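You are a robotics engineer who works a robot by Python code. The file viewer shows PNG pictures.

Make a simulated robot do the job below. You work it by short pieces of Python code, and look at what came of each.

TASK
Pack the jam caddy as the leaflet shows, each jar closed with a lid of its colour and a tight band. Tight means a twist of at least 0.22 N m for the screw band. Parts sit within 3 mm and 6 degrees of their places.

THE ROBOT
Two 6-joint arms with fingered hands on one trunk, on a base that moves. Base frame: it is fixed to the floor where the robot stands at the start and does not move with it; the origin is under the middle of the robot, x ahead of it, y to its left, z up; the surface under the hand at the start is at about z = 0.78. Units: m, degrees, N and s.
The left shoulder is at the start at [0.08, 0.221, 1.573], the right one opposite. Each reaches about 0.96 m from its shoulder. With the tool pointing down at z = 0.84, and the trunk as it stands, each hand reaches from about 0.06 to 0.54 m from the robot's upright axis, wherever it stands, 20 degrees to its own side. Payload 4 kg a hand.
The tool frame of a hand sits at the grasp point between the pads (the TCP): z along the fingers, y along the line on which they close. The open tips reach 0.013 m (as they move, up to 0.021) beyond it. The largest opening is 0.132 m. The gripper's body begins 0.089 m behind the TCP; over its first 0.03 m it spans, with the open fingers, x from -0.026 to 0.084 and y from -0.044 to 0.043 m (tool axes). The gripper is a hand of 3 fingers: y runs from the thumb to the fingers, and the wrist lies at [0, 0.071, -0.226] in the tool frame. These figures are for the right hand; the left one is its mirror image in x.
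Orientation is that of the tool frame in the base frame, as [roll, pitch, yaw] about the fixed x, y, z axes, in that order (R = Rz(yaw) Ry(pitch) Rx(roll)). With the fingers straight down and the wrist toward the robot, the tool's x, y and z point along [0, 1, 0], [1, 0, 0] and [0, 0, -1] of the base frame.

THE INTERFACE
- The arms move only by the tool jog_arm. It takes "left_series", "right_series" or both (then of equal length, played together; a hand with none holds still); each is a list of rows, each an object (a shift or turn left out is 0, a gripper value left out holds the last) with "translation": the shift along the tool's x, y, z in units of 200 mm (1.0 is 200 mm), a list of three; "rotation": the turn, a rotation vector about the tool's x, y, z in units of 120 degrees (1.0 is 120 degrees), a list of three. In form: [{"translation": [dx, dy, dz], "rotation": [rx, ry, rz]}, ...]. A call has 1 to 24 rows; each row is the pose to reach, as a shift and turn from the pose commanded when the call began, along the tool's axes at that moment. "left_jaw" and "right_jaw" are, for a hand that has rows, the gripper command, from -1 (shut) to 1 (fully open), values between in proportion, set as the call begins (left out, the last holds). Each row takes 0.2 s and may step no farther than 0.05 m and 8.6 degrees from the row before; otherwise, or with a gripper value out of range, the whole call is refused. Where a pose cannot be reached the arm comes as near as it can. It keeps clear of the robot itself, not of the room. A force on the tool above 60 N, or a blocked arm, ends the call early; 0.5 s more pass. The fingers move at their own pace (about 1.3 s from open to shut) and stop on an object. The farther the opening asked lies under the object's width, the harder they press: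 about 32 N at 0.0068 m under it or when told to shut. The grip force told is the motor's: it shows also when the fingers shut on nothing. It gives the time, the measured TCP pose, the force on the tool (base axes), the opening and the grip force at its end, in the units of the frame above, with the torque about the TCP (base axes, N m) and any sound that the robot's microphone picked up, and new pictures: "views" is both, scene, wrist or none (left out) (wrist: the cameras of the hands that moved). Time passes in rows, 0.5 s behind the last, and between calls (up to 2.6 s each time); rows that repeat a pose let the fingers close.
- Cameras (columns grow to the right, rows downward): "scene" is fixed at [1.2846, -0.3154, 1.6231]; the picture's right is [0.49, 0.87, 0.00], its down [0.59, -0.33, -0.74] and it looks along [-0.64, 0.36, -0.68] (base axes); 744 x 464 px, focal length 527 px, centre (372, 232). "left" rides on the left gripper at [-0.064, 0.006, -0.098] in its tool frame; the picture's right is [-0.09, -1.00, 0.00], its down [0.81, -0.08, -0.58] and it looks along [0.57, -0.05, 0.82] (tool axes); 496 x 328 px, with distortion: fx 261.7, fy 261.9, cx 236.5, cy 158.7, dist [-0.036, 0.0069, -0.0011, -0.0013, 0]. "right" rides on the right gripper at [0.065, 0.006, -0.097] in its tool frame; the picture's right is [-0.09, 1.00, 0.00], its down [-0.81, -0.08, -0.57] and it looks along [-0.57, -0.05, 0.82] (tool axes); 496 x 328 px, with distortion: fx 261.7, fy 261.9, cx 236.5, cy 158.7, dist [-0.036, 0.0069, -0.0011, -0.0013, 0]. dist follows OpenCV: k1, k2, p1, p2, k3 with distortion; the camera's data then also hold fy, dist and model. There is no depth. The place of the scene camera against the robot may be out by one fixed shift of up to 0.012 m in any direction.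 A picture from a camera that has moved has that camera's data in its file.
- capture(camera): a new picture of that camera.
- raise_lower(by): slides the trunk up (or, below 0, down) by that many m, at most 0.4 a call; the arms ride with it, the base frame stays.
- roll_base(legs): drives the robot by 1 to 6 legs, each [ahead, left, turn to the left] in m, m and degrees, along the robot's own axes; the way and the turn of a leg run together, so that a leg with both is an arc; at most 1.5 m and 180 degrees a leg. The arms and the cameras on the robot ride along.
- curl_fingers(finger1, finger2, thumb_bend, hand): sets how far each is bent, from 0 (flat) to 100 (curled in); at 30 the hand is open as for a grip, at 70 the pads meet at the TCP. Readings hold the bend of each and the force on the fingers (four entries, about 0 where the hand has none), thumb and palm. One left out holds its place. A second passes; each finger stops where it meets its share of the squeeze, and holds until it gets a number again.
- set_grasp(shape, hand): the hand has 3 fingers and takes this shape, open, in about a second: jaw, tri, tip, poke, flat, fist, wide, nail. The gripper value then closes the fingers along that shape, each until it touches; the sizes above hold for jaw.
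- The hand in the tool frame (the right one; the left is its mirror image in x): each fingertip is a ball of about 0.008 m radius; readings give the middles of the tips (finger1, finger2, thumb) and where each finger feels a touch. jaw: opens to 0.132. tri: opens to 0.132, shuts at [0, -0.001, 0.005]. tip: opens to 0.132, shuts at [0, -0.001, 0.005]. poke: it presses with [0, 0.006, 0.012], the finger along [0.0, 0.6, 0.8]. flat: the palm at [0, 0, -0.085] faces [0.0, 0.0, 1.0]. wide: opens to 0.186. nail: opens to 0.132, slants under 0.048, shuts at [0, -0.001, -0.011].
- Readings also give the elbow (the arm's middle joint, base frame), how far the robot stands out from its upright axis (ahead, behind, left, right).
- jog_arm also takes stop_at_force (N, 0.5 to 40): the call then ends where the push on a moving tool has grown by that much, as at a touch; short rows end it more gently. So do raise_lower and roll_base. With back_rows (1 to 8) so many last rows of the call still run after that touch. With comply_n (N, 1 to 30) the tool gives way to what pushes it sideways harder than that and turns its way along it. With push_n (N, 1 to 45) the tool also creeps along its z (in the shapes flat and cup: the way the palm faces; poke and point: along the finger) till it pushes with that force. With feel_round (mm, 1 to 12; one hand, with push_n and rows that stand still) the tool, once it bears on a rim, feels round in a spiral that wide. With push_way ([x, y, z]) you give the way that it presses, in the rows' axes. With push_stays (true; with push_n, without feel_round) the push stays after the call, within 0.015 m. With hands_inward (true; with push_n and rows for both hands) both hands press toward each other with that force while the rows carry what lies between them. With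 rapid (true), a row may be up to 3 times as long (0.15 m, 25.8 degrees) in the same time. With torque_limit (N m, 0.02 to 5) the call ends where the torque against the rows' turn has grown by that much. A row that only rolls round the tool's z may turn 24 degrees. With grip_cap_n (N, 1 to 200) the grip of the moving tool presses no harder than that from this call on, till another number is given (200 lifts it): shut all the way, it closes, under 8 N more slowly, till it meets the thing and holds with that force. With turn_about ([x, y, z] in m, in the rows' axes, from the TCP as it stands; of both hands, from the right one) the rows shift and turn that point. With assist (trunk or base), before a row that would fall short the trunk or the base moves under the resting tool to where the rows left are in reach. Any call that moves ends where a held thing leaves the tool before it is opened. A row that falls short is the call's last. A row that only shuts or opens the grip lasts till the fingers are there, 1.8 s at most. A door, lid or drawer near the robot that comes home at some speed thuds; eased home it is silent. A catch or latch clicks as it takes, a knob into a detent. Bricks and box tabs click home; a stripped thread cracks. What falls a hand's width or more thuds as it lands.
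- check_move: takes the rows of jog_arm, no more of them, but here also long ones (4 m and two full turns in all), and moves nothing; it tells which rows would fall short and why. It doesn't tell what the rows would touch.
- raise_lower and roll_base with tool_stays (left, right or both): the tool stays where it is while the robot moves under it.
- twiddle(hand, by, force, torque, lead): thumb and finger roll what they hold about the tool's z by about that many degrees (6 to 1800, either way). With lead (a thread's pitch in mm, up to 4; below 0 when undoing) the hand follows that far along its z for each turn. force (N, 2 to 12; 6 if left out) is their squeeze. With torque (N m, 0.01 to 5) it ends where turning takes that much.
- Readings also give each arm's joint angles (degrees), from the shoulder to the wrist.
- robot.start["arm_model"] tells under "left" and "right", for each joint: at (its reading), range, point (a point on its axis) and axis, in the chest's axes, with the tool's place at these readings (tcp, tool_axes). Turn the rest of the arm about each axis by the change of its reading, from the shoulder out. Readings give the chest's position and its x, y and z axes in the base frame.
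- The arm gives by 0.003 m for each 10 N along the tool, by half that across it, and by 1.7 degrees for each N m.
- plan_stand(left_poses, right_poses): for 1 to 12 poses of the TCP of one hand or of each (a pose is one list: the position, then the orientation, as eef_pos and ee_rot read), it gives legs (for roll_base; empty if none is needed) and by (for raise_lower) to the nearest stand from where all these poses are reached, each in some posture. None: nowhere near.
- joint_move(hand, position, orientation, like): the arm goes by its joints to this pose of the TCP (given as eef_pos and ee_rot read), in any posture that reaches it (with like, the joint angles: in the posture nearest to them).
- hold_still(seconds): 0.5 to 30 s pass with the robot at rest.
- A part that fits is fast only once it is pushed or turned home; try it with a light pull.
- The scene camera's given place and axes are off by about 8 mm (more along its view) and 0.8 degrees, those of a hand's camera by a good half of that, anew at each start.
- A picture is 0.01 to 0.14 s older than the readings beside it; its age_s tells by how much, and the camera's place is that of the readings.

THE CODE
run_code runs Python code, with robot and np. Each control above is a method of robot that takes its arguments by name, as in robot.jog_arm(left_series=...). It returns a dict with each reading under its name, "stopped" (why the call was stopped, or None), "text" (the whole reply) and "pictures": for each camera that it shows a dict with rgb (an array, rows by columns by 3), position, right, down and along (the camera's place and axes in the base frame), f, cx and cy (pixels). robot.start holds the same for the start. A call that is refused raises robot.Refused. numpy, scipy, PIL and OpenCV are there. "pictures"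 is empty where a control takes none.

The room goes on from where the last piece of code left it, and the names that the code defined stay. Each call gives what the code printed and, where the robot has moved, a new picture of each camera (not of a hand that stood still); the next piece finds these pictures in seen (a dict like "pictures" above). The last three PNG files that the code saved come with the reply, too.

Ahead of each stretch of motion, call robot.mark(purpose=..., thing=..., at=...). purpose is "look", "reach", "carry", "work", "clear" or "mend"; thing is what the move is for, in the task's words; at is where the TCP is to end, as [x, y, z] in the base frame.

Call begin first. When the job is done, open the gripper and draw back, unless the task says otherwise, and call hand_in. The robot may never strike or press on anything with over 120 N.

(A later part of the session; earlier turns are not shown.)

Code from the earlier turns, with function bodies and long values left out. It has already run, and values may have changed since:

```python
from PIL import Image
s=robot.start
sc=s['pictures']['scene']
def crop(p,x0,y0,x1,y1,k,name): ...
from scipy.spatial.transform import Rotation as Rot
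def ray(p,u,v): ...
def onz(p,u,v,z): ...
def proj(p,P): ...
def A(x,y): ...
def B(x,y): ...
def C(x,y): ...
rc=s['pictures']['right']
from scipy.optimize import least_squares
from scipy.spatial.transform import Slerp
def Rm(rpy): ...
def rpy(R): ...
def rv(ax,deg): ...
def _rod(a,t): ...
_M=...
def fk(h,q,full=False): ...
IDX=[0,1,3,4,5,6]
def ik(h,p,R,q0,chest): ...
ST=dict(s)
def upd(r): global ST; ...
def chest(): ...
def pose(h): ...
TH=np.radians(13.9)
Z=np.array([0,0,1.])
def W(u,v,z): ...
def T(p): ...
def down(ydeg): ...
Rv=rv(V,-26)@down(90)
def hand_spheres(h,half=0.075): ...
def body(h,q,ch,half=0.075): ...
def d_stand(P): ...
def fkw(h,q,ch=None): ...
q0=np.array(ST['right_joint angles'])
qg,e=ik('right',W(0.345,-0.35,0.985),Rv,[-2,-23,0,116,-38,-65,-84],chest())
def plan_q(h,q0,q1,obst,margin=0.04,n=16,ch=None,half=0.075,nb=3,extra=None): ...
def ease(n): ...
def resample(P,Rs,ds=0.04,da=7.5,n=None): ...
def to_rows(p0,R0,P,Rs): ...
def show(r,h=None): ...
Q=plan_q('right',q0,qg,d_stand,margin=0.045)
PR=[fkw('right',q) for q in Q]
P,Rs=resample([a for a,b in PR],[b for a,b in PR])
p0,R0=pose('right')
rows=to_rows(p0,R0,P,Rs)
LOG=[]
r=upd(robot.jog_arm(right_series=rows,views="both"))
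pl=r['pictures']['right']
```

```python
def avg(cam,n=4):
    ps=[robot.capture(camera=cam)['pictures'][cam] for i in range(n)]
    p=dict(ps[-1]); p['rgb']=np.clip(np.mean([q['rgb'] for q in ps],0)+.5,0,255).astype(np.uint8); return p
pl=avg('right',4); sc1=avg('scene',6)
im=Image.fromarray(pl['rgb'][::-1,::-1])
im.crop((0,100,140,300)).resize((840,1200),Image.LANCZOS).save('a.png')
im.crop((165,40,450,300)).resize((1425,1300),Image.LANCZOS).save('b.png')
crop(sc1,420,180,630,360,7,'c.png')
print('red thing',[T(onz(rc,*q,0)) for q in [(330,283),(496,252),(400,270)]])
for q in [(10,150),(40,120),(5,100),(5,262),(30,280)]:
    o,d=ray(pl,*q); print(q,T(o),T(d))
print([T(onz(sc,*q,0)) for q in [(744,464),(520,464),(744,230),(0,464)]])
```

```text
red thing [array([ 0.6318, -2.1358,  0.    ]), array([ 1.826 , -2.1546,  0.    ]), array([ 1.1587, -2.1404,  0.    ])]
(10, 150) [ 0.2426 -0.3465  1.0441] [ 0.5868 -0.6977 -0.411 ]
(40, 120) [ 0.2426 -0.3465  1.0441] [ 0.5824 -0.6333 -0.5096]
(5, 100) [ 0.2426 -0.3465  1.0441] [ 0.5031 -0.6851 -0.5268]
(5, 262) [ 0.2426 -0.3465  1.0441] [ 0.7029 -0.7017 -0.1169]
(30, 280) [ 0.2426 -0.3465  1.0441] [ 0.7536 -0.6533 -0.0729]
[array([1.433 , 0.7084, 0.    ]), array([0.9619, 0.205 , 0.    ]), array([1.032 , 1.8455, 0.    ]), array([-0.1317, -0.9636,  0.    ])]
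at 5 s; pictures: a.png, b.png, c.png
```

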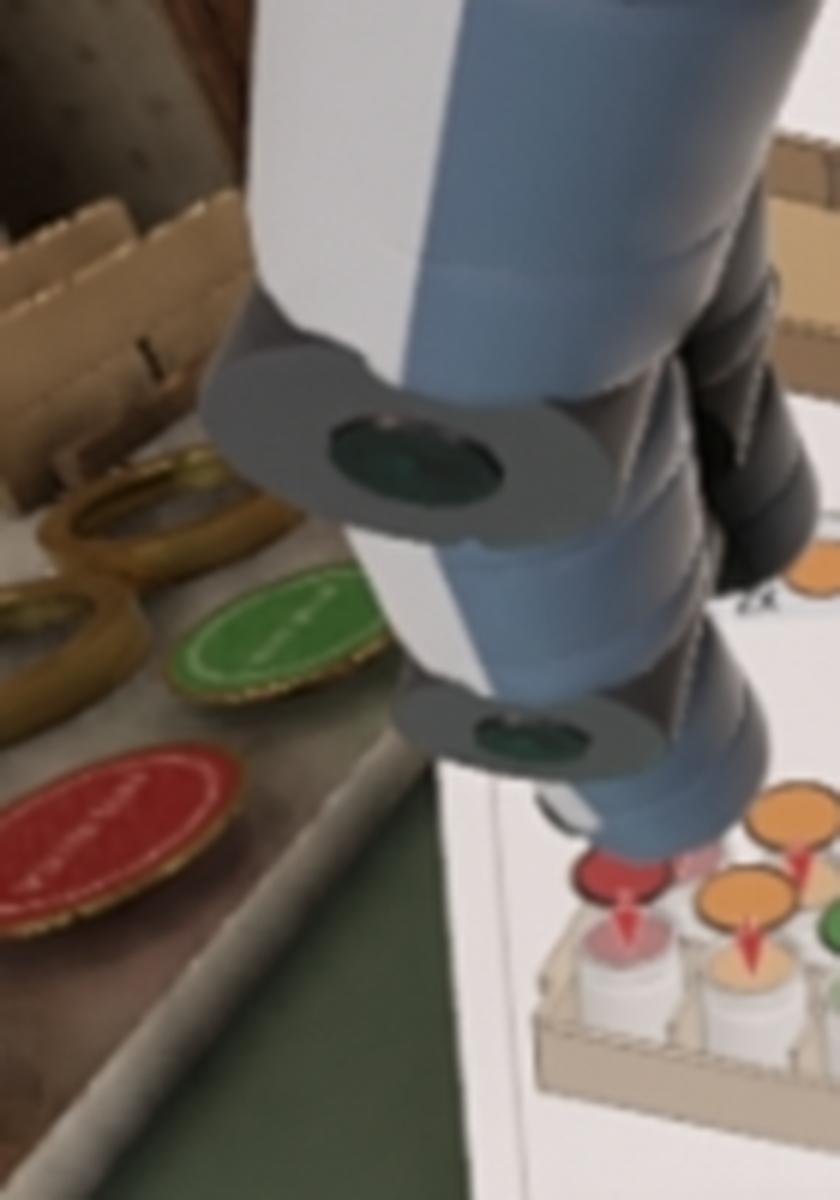

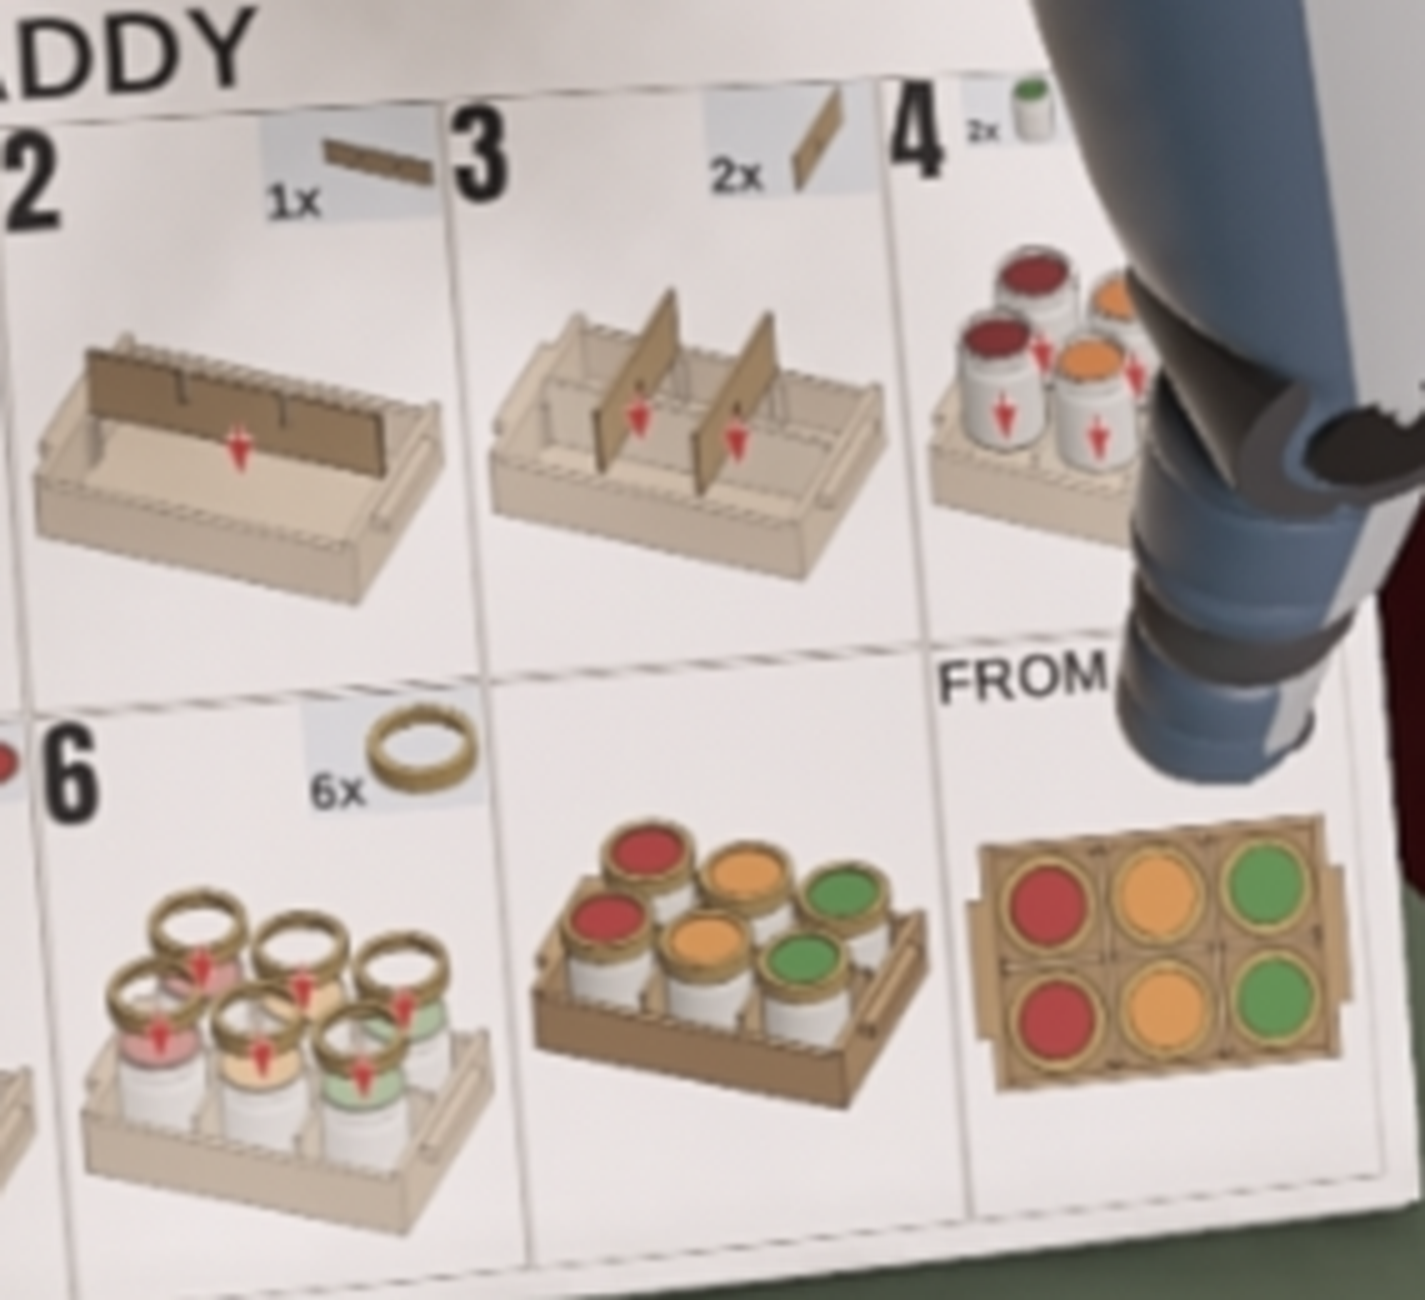

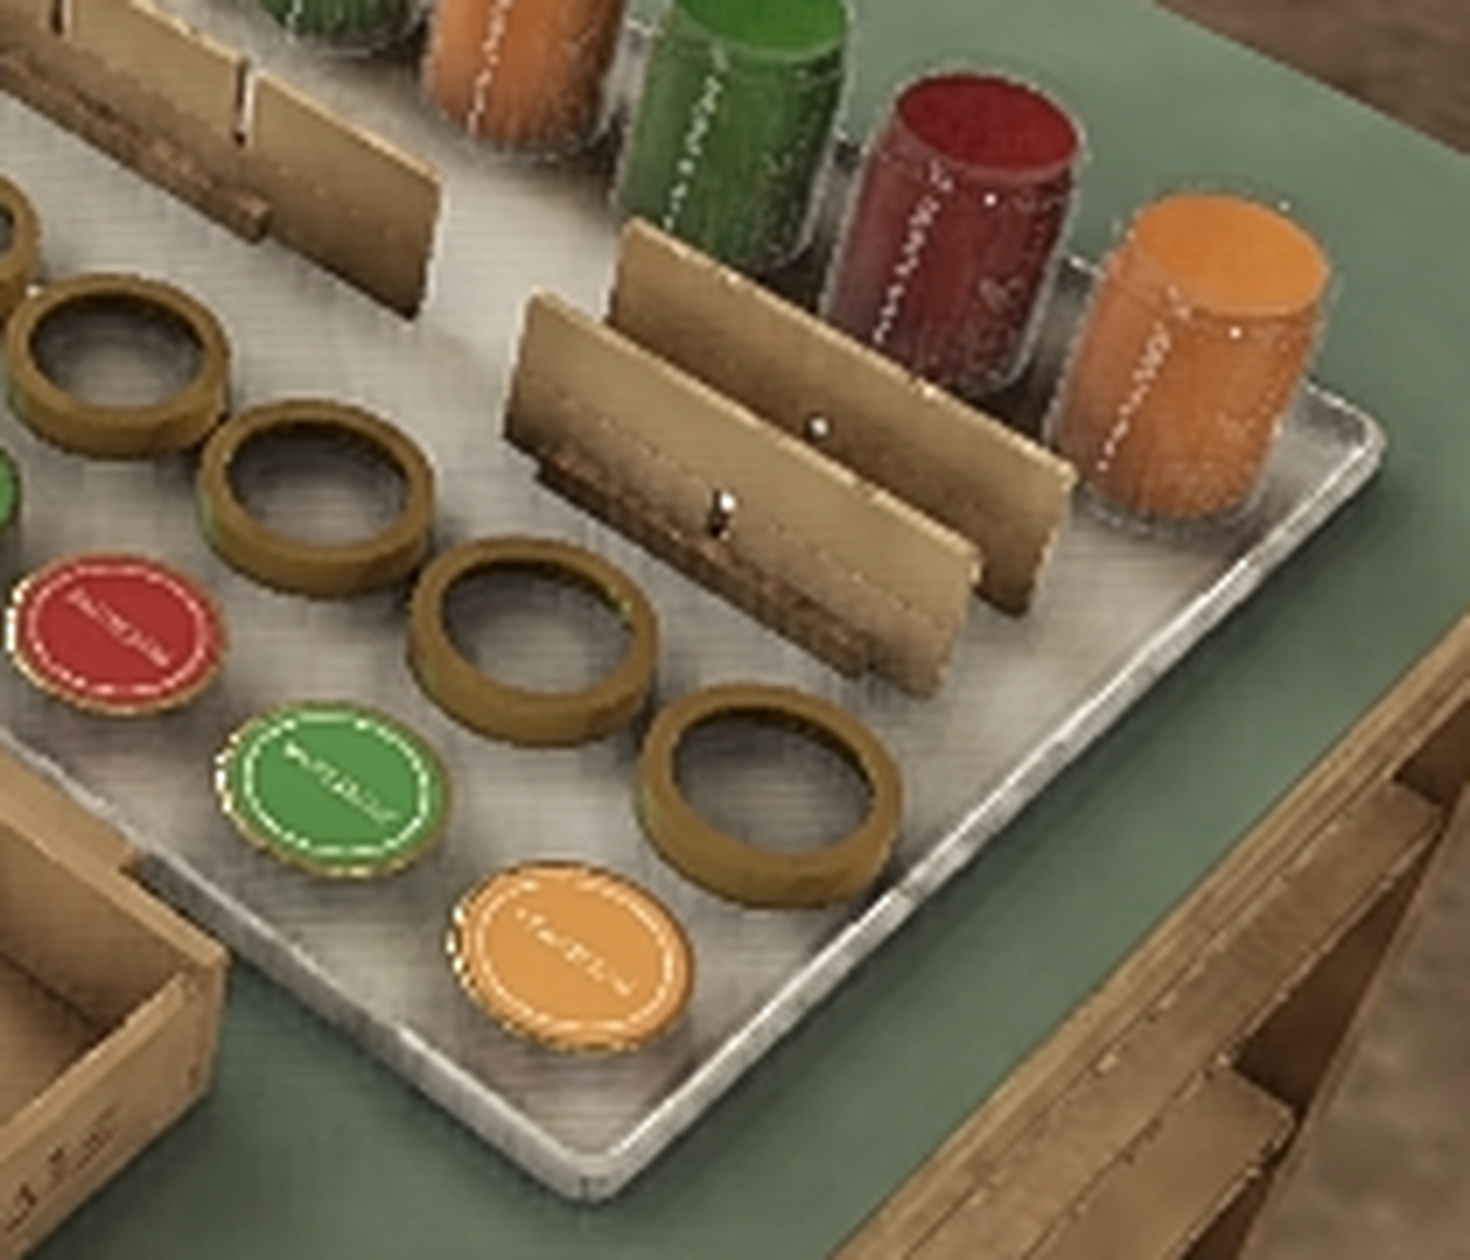

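```python
def chest_at(u,v,hd,zc):
    p=W(u,v,zc); R=rv(Z,hd+np.degrees(TH)); return p+R@np.array([0.008,0.004,0]),R
def ik_an(h,p,R,ch):
    "all solutions by seeds"
    out=[]
    for q5,q6,q7 in [(0,-80,0),(-40,-60,-100),(40,-60,100),(-20,-30,-160),(20,-30,160)]:
        cp,cR=ch; w=cR.T@(p+R@np.array([0,0.071,-0.226])-cp)-_M[h]['pt'][1]
        a=np.degrees(np.arctan2(w[1],w[0]))*(-1 if h=='right' else 1)
        q,e=ik(h,p,R,[a,40,0,50,q5,q6,q7],ch)
        if e<1e-4: return q
    return None
def geo(p,R,ch):
    "closed form: stretch, wrist bend"
    cp,cR=ch; w=cR.T@(p+R@np.array([0,0.0707,-0.2256])-cp)-_M['right']['pt'][1]; a=cR.T@R@np.array([0,-0.6428,0.766])
    d=np.linalg.norm(w); l1,l2=0.3769,0.3441
    if d>l1+l2: return d,999
    hd=w[:2]/np.linalg.norm(w[:2]); el=np.arctan2(w[2],np.linalg.norm(w[:2]))+np.arccos((l2*l2+d*d-l1*l1)/(2*l2*d))
    f=np.r_[hd*np.cos(el),np.sin(el)]; return d,np.degrees(np.arccos(f@a))
cells=[(u,v) for u in (0.71,0.793) for v in (-0.145,-0.228,-0.311)]
for ub,vb,hd in [(1.31,0.0,180),(1.31,-0.1,180),(1.33,-0.05,205),(1.33,-0.15,205),(1.33,-0.2,200)]:
  for zc in (1.57,1.5,1.42,1.35,1.28,1.2):
    ch=chest_at(ub,vb,hd,zc)
    g=np.array([[geo(W(u,v,0.895),down(y),ch) for y in range(0,360,15)] for u,v in cells])
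    far=[geo(W(0.455,0.315,0.875),down(-60),ch),geo(W(0.455,0.01,0.80),down(-45),ch),geo(W(0.455,0.10,0.795),down(-70),ch),geo(W(0.885,0.10,0.795),down(-70),ch),geo(W(0.83,0.19,0.825),down(-90),ch)]
    print(ub,vb,hd,zc,'cells d',g[:,:,0].max(1).round(2),'bend',g[:,:,1].max(1).round(0),'| tray',np.array(far).T[0].round(2),np.array(far).T[1].round(0))
```

```text
1.31 0.0 180 1.57 cells d [0.83 0.88 0.93 0.78 0.83 0.88] bend [999. 999. 999. 999. 999. 999.] | tray [0.87 0.94 0.95 0.66 0.66] [999. 999. 999.  73.  78.]
1.31 0.0 180 1.5 cells d [0.8  0.84 0.9  0.74 0.79 0.85] bend [999. 999. 999. 999. 999. 999.] | tray [0.84 0.9  0.91 0.6  0.61] [999. 999. 999.  83.  89.]
1.31 0.0 180 1.42 cells d [0.76 0.81 0.86 0.7  0.76 0.81] bend [999. 999. 999. 118. 999. 999.] | tray [0.8  0.86 0.87 0.54 0.55] [999. 999. 999.  94.  99.]
1.31 0.0 180 1.35 cells d [0.74 0.79 0.84 0.68 0.73 0.79] bend [999. 999. 999. 131. 999. 999.] | tray [0.78 0.83 0.84 0.49 0.51] [999. 999. 999. 103. 108.]
1.31 0.0 180 1.28 cells d [0.72 0.77 0.83 0.66 0.71 0.77] bend [122. 999. 999. 141. 127. 999.] | tray [0.76 0.81 0.81 0.45 0.47] [999. 999. 999. 111. 117.]
1.31 0.0 180 1.2 cells d [0.71 0.76 0.82 0.64 0.7  0.76] bend [135. 999. 999. 151. 139. 999.] | tray [0.74 0.79 0.79 0.41 0.44] [999. 999. 999. 121. 126.]
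1.31 -0.1 180 1.57 cells d [0.79 0.83 0.87 0.73 0.77 0.82] bend [999. 999. 999. 999. 999. 999.] | tray [0.88 0.92 0.93 0.64 0.65] [999. 999. 999.  64.  70.]
1.31 -0.1 180 1.5 cells d [0.75 0.79 0.83 0.69 0.73 0.78] bend [999. 999. 999. 114. 999. 999.] | tray [0.85 0.88 0.89 0.58 0.6 ] [999. 999. 999.  74.  80.]
1.31 -0.1 180 1.42 cells d [0.72 0.76 0.8  0.65 0.69 0.74] bend [112. 999. 999. 129. 121. 999.] | tray [0.81 0.84 0.85 0.52 0.54] [999. 999. 999.  84.  91.]
1.31 -0.1 180 1.35 cells d [0.69 0.73 0.78 0.62 0.67 0.72] bend [128. 999. 999. 140. 133. 117.] | tray [0.79 0.81 0.82 0.47 0.5 ] [999. 999. 999.  93.  99.]
1.31 -0.1 180 1.28 cells d [0.67 0.71 0.76 0.6  0.65 0.7 ] bend [139. 127. 999. 150. 143. 131.] | tray [0.77 0.78 0.8  0.42 0.46] [999. 999. 999. 102. 108.]
1.31 -0.1 180 1.2 cells d [0.66 0.7  0.75 0.58 0.63 0.69] bend [149. 139. 999. 160. 153. 142.] | tray [0.75 0.76 0.77 0.37 0.42] [999. 999. 999. 113. 118.]
1.33 -0.05 205 1.57 cells d [0.74 0.78 0.82 0.69 0.73 0.78] bend [999. 999. 999. 107. 999. 999.] | tray [0.83 0.87 0.88 0.61 0.62] [999. 999. 999.  66.  71.]
1.33 -0.05 205 1.5 cells d [0.7  0.74 0.79 0.64 0.69 0.74] bend [111. 999. 999. 122. 115. 999.] | tray [0.79 0.82 0.84 0.55 0.56] [999. 999. 999.  75.  80.]
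1.33 -0.05 205 1.42 cells d [0.66 0.7  0.75 0.6  0.65 0.7 ] bend [128. 118. 999. 135. 130. 119.] | tray [0.76 0.78 0.79 0.48 0.5 ] [999. 999. 999.  85.  90.]
1.33 -0.05 205 1.35 cells d [0.63 0.68 0.73 0.57 0.62 0.67] bend [139. 131. 999. 146. 141. 132.] | tray [0.73 0.75 0.76 0.42 0.45] [999. 999. 999.  94.  99.]
1.33 -0.05 205 1.28 cells d [0.61 0.66 0.71 0.54 0.59 0.65] bend [148. 141. 128. 156. 151. 142.] | tray [0.71 0.72 0.73 0.37 0.4 ] [ 62.  56. 999. 103. 109.]
1.33 -0.05 205 1.2 cells d [0.6  0.64 0.69 0.53 0.58 0.64] bend [158. 151. 140. 167. 161. 152.] | tray [0.69 0.7  0.71 0.32 0.36] [ 72.  71.  78. 115. 119.]
1.33 -0.15 205 1.57 cells d [0.71 0.74 0.77 0.65 0.68 0.72] bend [101. 999. 999. 113. 109.  97.] | tray [0.85 0.85 0.88 0.6  0.62] [999. 999. 999.  52.  60.]
1.33 -0.15 205 1.5 cells d [0.67 0.7  0.73 0.6  0.64 0.68] bend [119. 113. 999. 126. 123. 117.] | tray [0.82 0.81 0.83 0.54 0.57] [999. 999. 999.  60.  69.]
1.33 -0.15 205 1.42 cells d [0.63 0.65 0.69 0.56 0.59 0.64] bend [133. 129. 121. 139. 136. 131.] | tray [0.78 0.77 0.79 0.47 0.51] [999. 999. 999.  70.  80.]
1.33 -0.15 205 1.35 cells d [0.59 0.63 0.67 0.52 0.56 0.61] bend [143. 140. 133. 150. 147. 142.] | tray [0.75 0.73 0.76 0.42 0.46] [999. 999. 999.  79.  89.]
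1.33 -0.15 205 1.28 cells d [0.57 0.6  0.65 0.5  0.54 0.58] bend [153. 150. 143. 160. 157. 152.] | tray [0.73 0.71 0.73 0.36 0.42] [999.  58. 999.  90.  99.]
1.33 -0.15 205 1.2 cells d [0.55 0.59 0.63 0.48 0.52 0.57] bend [163. 159. 153. 171. 168. 162.] | tray [0.72 0.68 0.71 0.31 0.38] [ 58.  70.  75. 103. 110.]
1.33 -0.2 200 1.57 cells d [0.71 0.73 0.76 0.65 0.68 0.71] bend [100. 999. 999. 113. 110. 101.] | tray [0.88 0.86 0.89 0.61 0.64] [999. 999. 999.  47.  57.]
1.33 -0.2 200 1.5 cells d [0.67 0.69 0.73 0.61 0.63 0.67] bend [118. 113. 999. 126. 123. 118.] | tray [0.84 0.82 0.85 0.55 0.58] [999. 999. 999.  56.  66.]
1.33 -0.2 200 1.42 cells d [0.63 0.65 0.69 0.56 0.59 0.63] bend [132. 129. 123. 139. 137. 132.] | tray [0.8  0.78 0.81 0.48 0.53] [999. 999. 999.  66.  77.]
1.33 -0.2 200 1.35 cells d [0.6  0.62 0.66 0.53 0.56 0.6 ] bend [143. 140. 135. 150. 147. 143.] | tray [0.78 0.75 0.77 0.43 0.48] [999. 999. 999.  76.  86.]
1.33 -0.2 200 1.28 cells d [0.58 0.6  0.64 0.5  0.53 0.57] bend [153. 150. 144. 160. 158. 153.] | tray [0.76 0.72 0.75 0.38 0.44] [999.  51. 999.  86.  96.]
1.33 -0.2 200 1.2 cells d [0.56 0.59 0.62 0.48 0.51 0.56] bend [163. 159. 154. 172. 168. 163.] | tray [0.75 0.69 0.72 0.33 0.4 ] [999.  66. 999.  99. 106.]
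at 5 s; pictures: none, as the robot has not moved
```

```python
def base_now():
    x,y,h=ST['robot x, y, heading']; t=T([x,y,0]); return np.array([t[0],t[1],h-np.degrees(TH)])
def leg(a,b):
    th=np.radians((b[2]-a[2]+180)%360-180); d=np.array(b[:2])-np.array(a[:2]); an=-np.radians(a[2])-th/2
    k=1 if abs(th)<1e-6 else (th/2)/np.sin(th/2)
    return [float(k*(np.cos(an)*d[0]-np.sin(an)*d[1])),float(k*(np.sin(an)*d[0]+np.cos(an)*d[1])),float(np.degrees(th))]
def tcp_after(h,b):
    a=base_now(); t=T(ST[h+'_eef_pos']); d=rv(Z,b[2]-a[2])@(t-np.array([a[0],a[1],0])); return list(map(float,W(*(d+np.array([b[0],b[1],0])))))
b1=[-0.08,0.62,-52]
L=leg(base_now(),b1); print(base_now(),L)
robot.mark(purpose="reach",thing="jam caddy (drive round to the table's free side)",at=tcp_after('right',b1))
r=upd(robot.roll_base(legs=[L])); show(r); print(base_now(),r['stands out']); LOG.append(r)
p2=avg('right',3); l2=robot.capture(camera='left')['pictures']['left']
Image.fromarray(p2['rgb'][::-1,::-1]).resize((1488,984),Image.LANCZOS).save('a.png')
```

```text
[ -0.0041   0.0002 -13.9   ] [-0.4083156291618243, 0.4877565177504207, -38.099999999999994]
left T [0.6774 0.832  1.0382] z [-0.002  0.    -1.   ] yaw -51.5 F [0.7, 0.2, 0.5] M [-0.01, 0.01, 0.0] w 0.1319 g 0.1 q [58.8, 33.0, 0.0, 61.3, -36.6, -112.9, -67.8]
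right T [-0.0216  0.1385  0.984 ] z [ 0.35  -0.269 -0.897] yaw 52.3 F [-0.3, -0.4, 0.8] M [0.01, -0.02, -0.01] w 0.1321 g 0.1 q [-1.1, -24.4, 0.0, 116.1, -38.0, -63.2, -84.3]
t 8.8 stopped: None []
[ -0.0763   0.6264 -51.5   ] [0.45, 0.29, 0.771, 0.344]
at 9 s; pictures: scene, right, left, a.png
```

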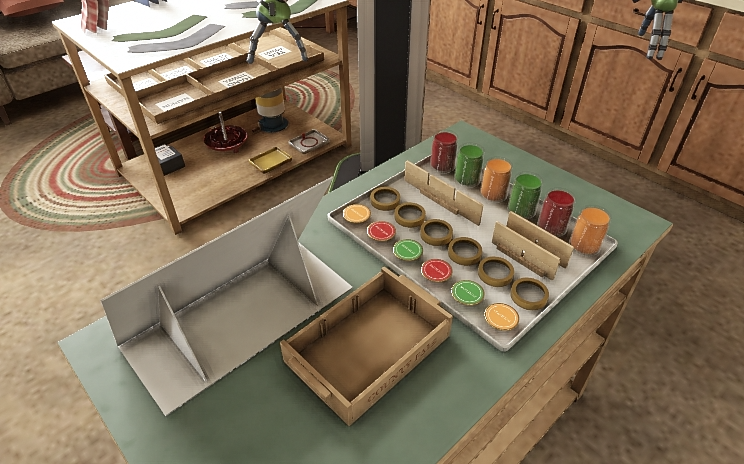

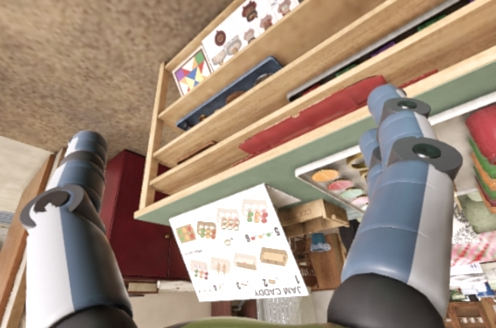

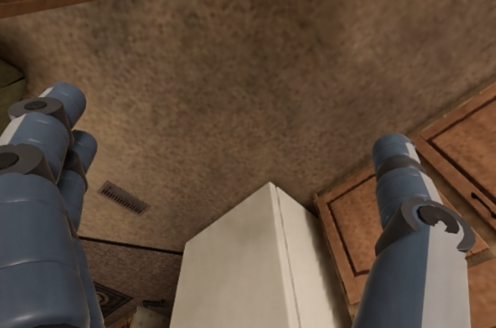

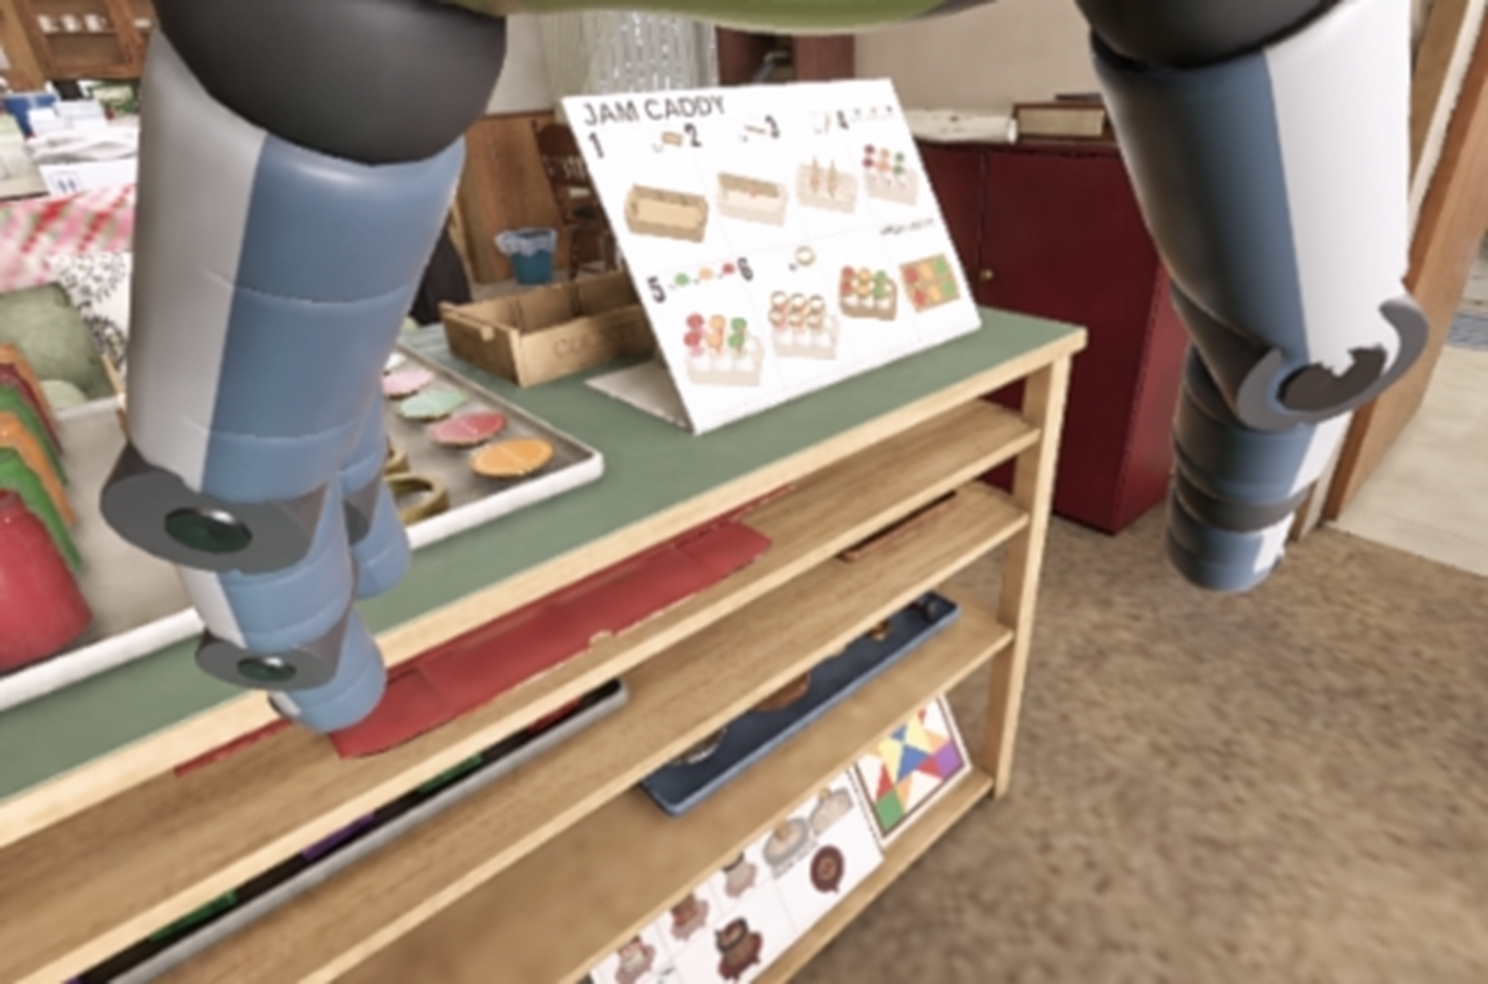

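```python
for q in [(272,183),(186,243),(313,195),(496,75),(25,78),(5,58),(0,15),(60,0),(80,238),(0,110)]: print(q,T(onz(l2,*q,0)))
crop(l2,0,0,496,328,3,'a.png')
print('leaflet pic dirs')
for q in [(496,280),(470,270),(440,265),(440,235),(496,225),(345,228),(320,235),(350,225)]:
    o,d=ray(p2,*q); print(q,T(o),T(d),T(onz(p2,*q,0)))
Image.fromarray(p2['rgb'][::-1,::-1]).crop((0,0,240,200)).resize((1200,1000),Image.LANCZOS).save('b.png')
sc2=r['pictures']['scene']; crop(sc2,300,90,470,220,6,'c.png')
```

```text
(272, 183) [1.1842 1.6027 0.    ]
(186, 243) [1.9532 1.5813 0.    ]
(313, 195) [1.078  1.8479 0.    ]
(496, 75) [0.0714 1.8627 0.    ]
(25, 78) [1.5372 0.3641 0.    ]
(5, 58) [1.5081 0.2697 0.    ]
(0, 15) [1.3491 0.2015 0.    ]
(60, 0) [1.1375 0.3541 0.    ]
(80, 238) [2.4204 1.029  0.    ]
(0, 110) [1.7811 0.3298 0.    ]
leaflet pic dirs
(496, 280) [-0.0969  0.2048  1.0443] [ 0.9999  0.0119 -0.0113] [92.2105  1.3043  0.    ]
(470, 270) [-0.0969  0.2048  1.0443] [ 0.9986 -0.0331 -0.0411] [25.26   -0.6349  0.    ]
(440, 265) [-0.0969  0.2048  1.0443] [ 0.9933 -0.097  -0.0621] [16.5984 -1.4256  0.    ]
(440, 235) [-0.0969  0.2048  1.0443] [ 0.9874 -0.0688 -0.1428] [ 7.1262 -0.2987  0.    ]
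(496, 225) [-0.0969  0.2048  1.0443] [ 0.9876  0.0634 -0.1436] [7.0849 0.6655 0.    ]
(345, 228) [-0.0969  0.2048  1.0443] [ 0.9238 -0.3218 -0.2074] [ 4.5545 -1.4157  0.    ]
(320, 235) [-0.0969  0.2048  1.0443] [ 0.8938 -0.4039 -0.195 ] [ 4.6903 -1.9583  0.    ]
(350, 225) [-0.0969  0.2048  1.0443] [ 0.9281 -0.304  -0.2147] [ 4.4169 -1.2738  0.    ]
at 9 s; pictures: a.png, b.png, c.png
```

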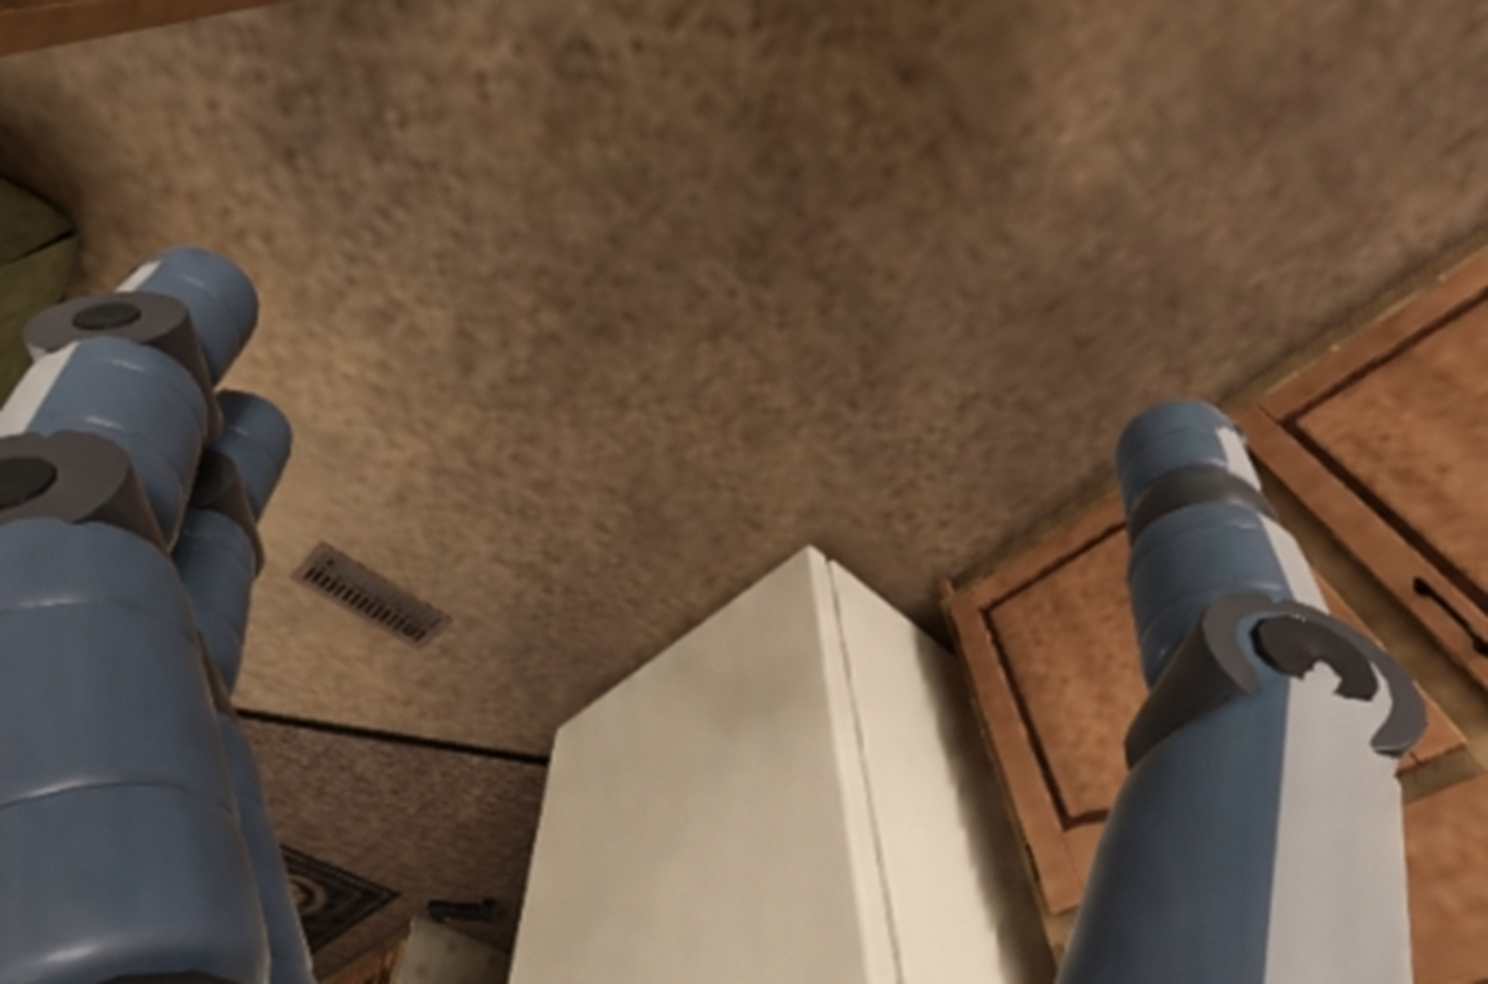

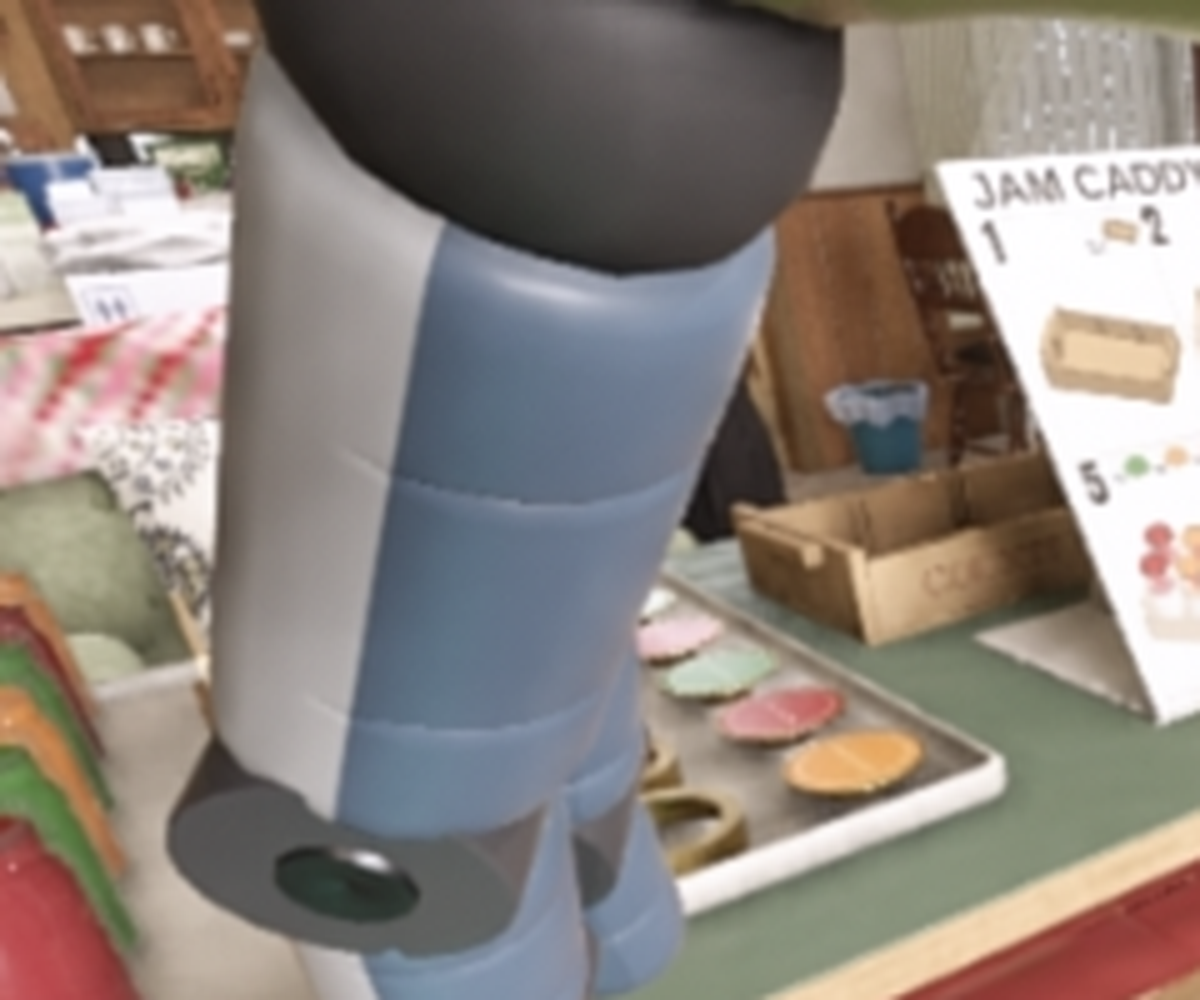

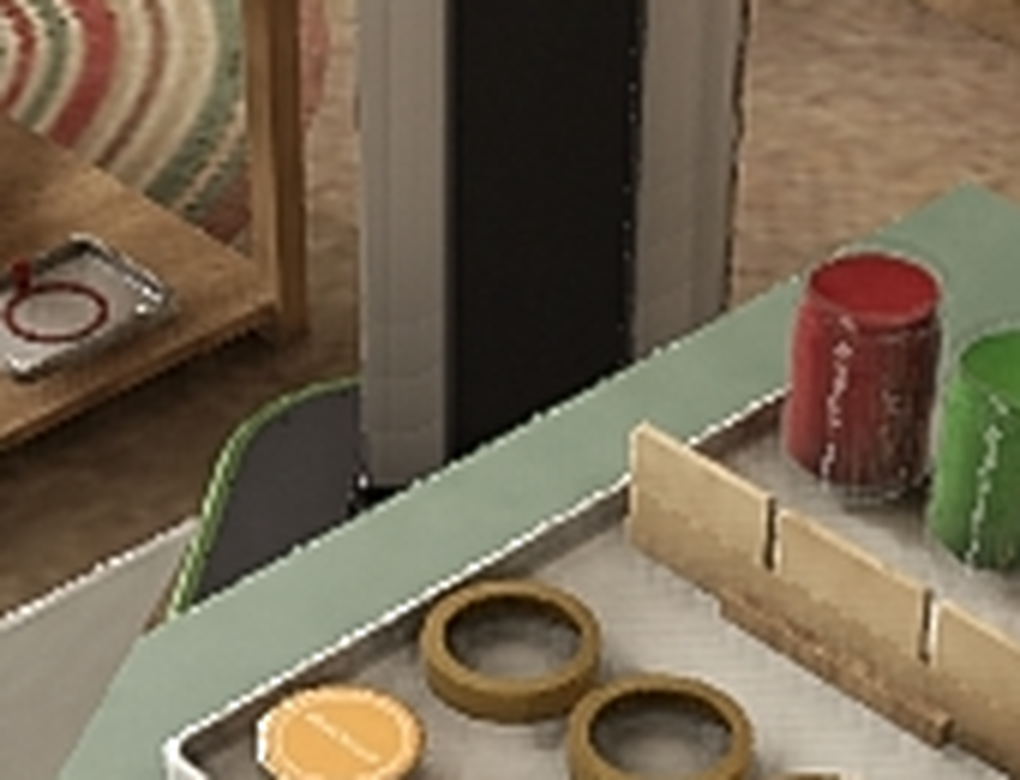

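```python
def torobot(P,st):
    x,y,h=st['robot x, y, heading']; return (np.array(P)-[x,y,0])@rv(Z,h)
D=lambda x,y:(300+(x+.5)/6-.5,90+(y+.5)/6-.5)
for z in (0.15,0.2,0.25):
    print(z,np.array([torobot(onz(sc2,*D(*q),z),ST)[:2] for q in [(170,615),(195,535),(222,455),(250,420),(295,393),(355,380)]]).round(3).tolist())
    print('  ',np.array([torobot(onz(rc,x/3,y/3,z),s)[:2] for x,y in [(66,305),(100,330),(150,345),(200,342),(235,337)]]).round(3).tolist())
# column edges: vertical planes seen in two robot poses
def plane(p,a,b,st):
    o,d1=ray(p,*a);o,d2=ray(p,*b); o=torobot(o,st); x,y,h=st['robot x, y, heading']; d=(d1+d2)@rv(Z,h); n=np.array([-d[1],d[0]]); n/=np.linalg.norm(n); return n,n@o[:2]
scA=LOG[0]['pictures']['scene']
for nm,ea,eb in [('right sil',[(175,60),(222,228)],[(360,60),(361,170)]),('dark R',[(212,60),(242,215)],[(374,60),(374,165)]),('dark L',[(250,60),(276,203)],[(409,60),(405,148)]),('left sil',[(272,60),(291,193)],[(426,60),(421,140)])]:
    n1,c1=plane(scA,*ea,LOG[0]); n2,c2=plane(sc2,*eb,ST); print(nm,np.linalg.solve(np.stack([n1,n2]),[c1,c2]))
crop(scA,90,0,330,240,5,'a.png')
crop(sc,170,0,420,220,5,'b.png')
# table front edge
pts=[(1087,333),(800,452),(420,610),(0,795)]
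print([T(onz(p2,495-((x+.5)/3-.5),327-((y+.5)/3-.5),0.78)) for x,y in pts])
print('leg foot',T(onz(p2,495-1000/3,327-797/3,0)))
```

```text
0.15 [[-0.075, -0.266], [-0.175, -0.268], [-0.283, -0.268], [-0.334, -0.255], [-0.377, -0.226], [-0.403, -0.18]]
   [[-0.293, -0.209], [-0.266, -0.247], [-0.21, -0.274], [-0.14, -0.277], [-0.089, -0.274]]
0.2 [[-0.013, -0.25], [-0.11, -0.252], [-0.214, -0.252], [-0.263, -0.239], [-0.305, -0.211], [-0.33, -0.167]]
   [[-0.247, -0.192], [-0.222, -0.228], [-0.168, -0.254], [-0.102, -0.256], [-0.054, -0.254]]
0.25 [[0.049, -0.234], [-0.045, -0.236], [-0.145, -0.236], [-0.193, -0.224], [-0.233, -0.196], [-0.257, -0.154]]
   [[-0.201, -0.175], [-0.177, -0.209], [-0.127, -0.234], [-0.064, -0.236], [-0.019, -0.234]]
right sil [-0.1088 -0.1173]
dark R [-0.0217 -0.0499]
dark L [-0.0742  0.0704]
left sil [-0.0804  0.132 ]
[array([ 0.3061, -0.6129,  0.78  ]), array([ 0.316 , -0.1818,  0.78  ]), array([0.3239, 0.1188, 0.78  ]), array([0.3222, 0.3135, 0.78  ])]
leg foot [ 0.3384 -0.627   0.    ]
at 9 s; pictures: a.png, b.png
```

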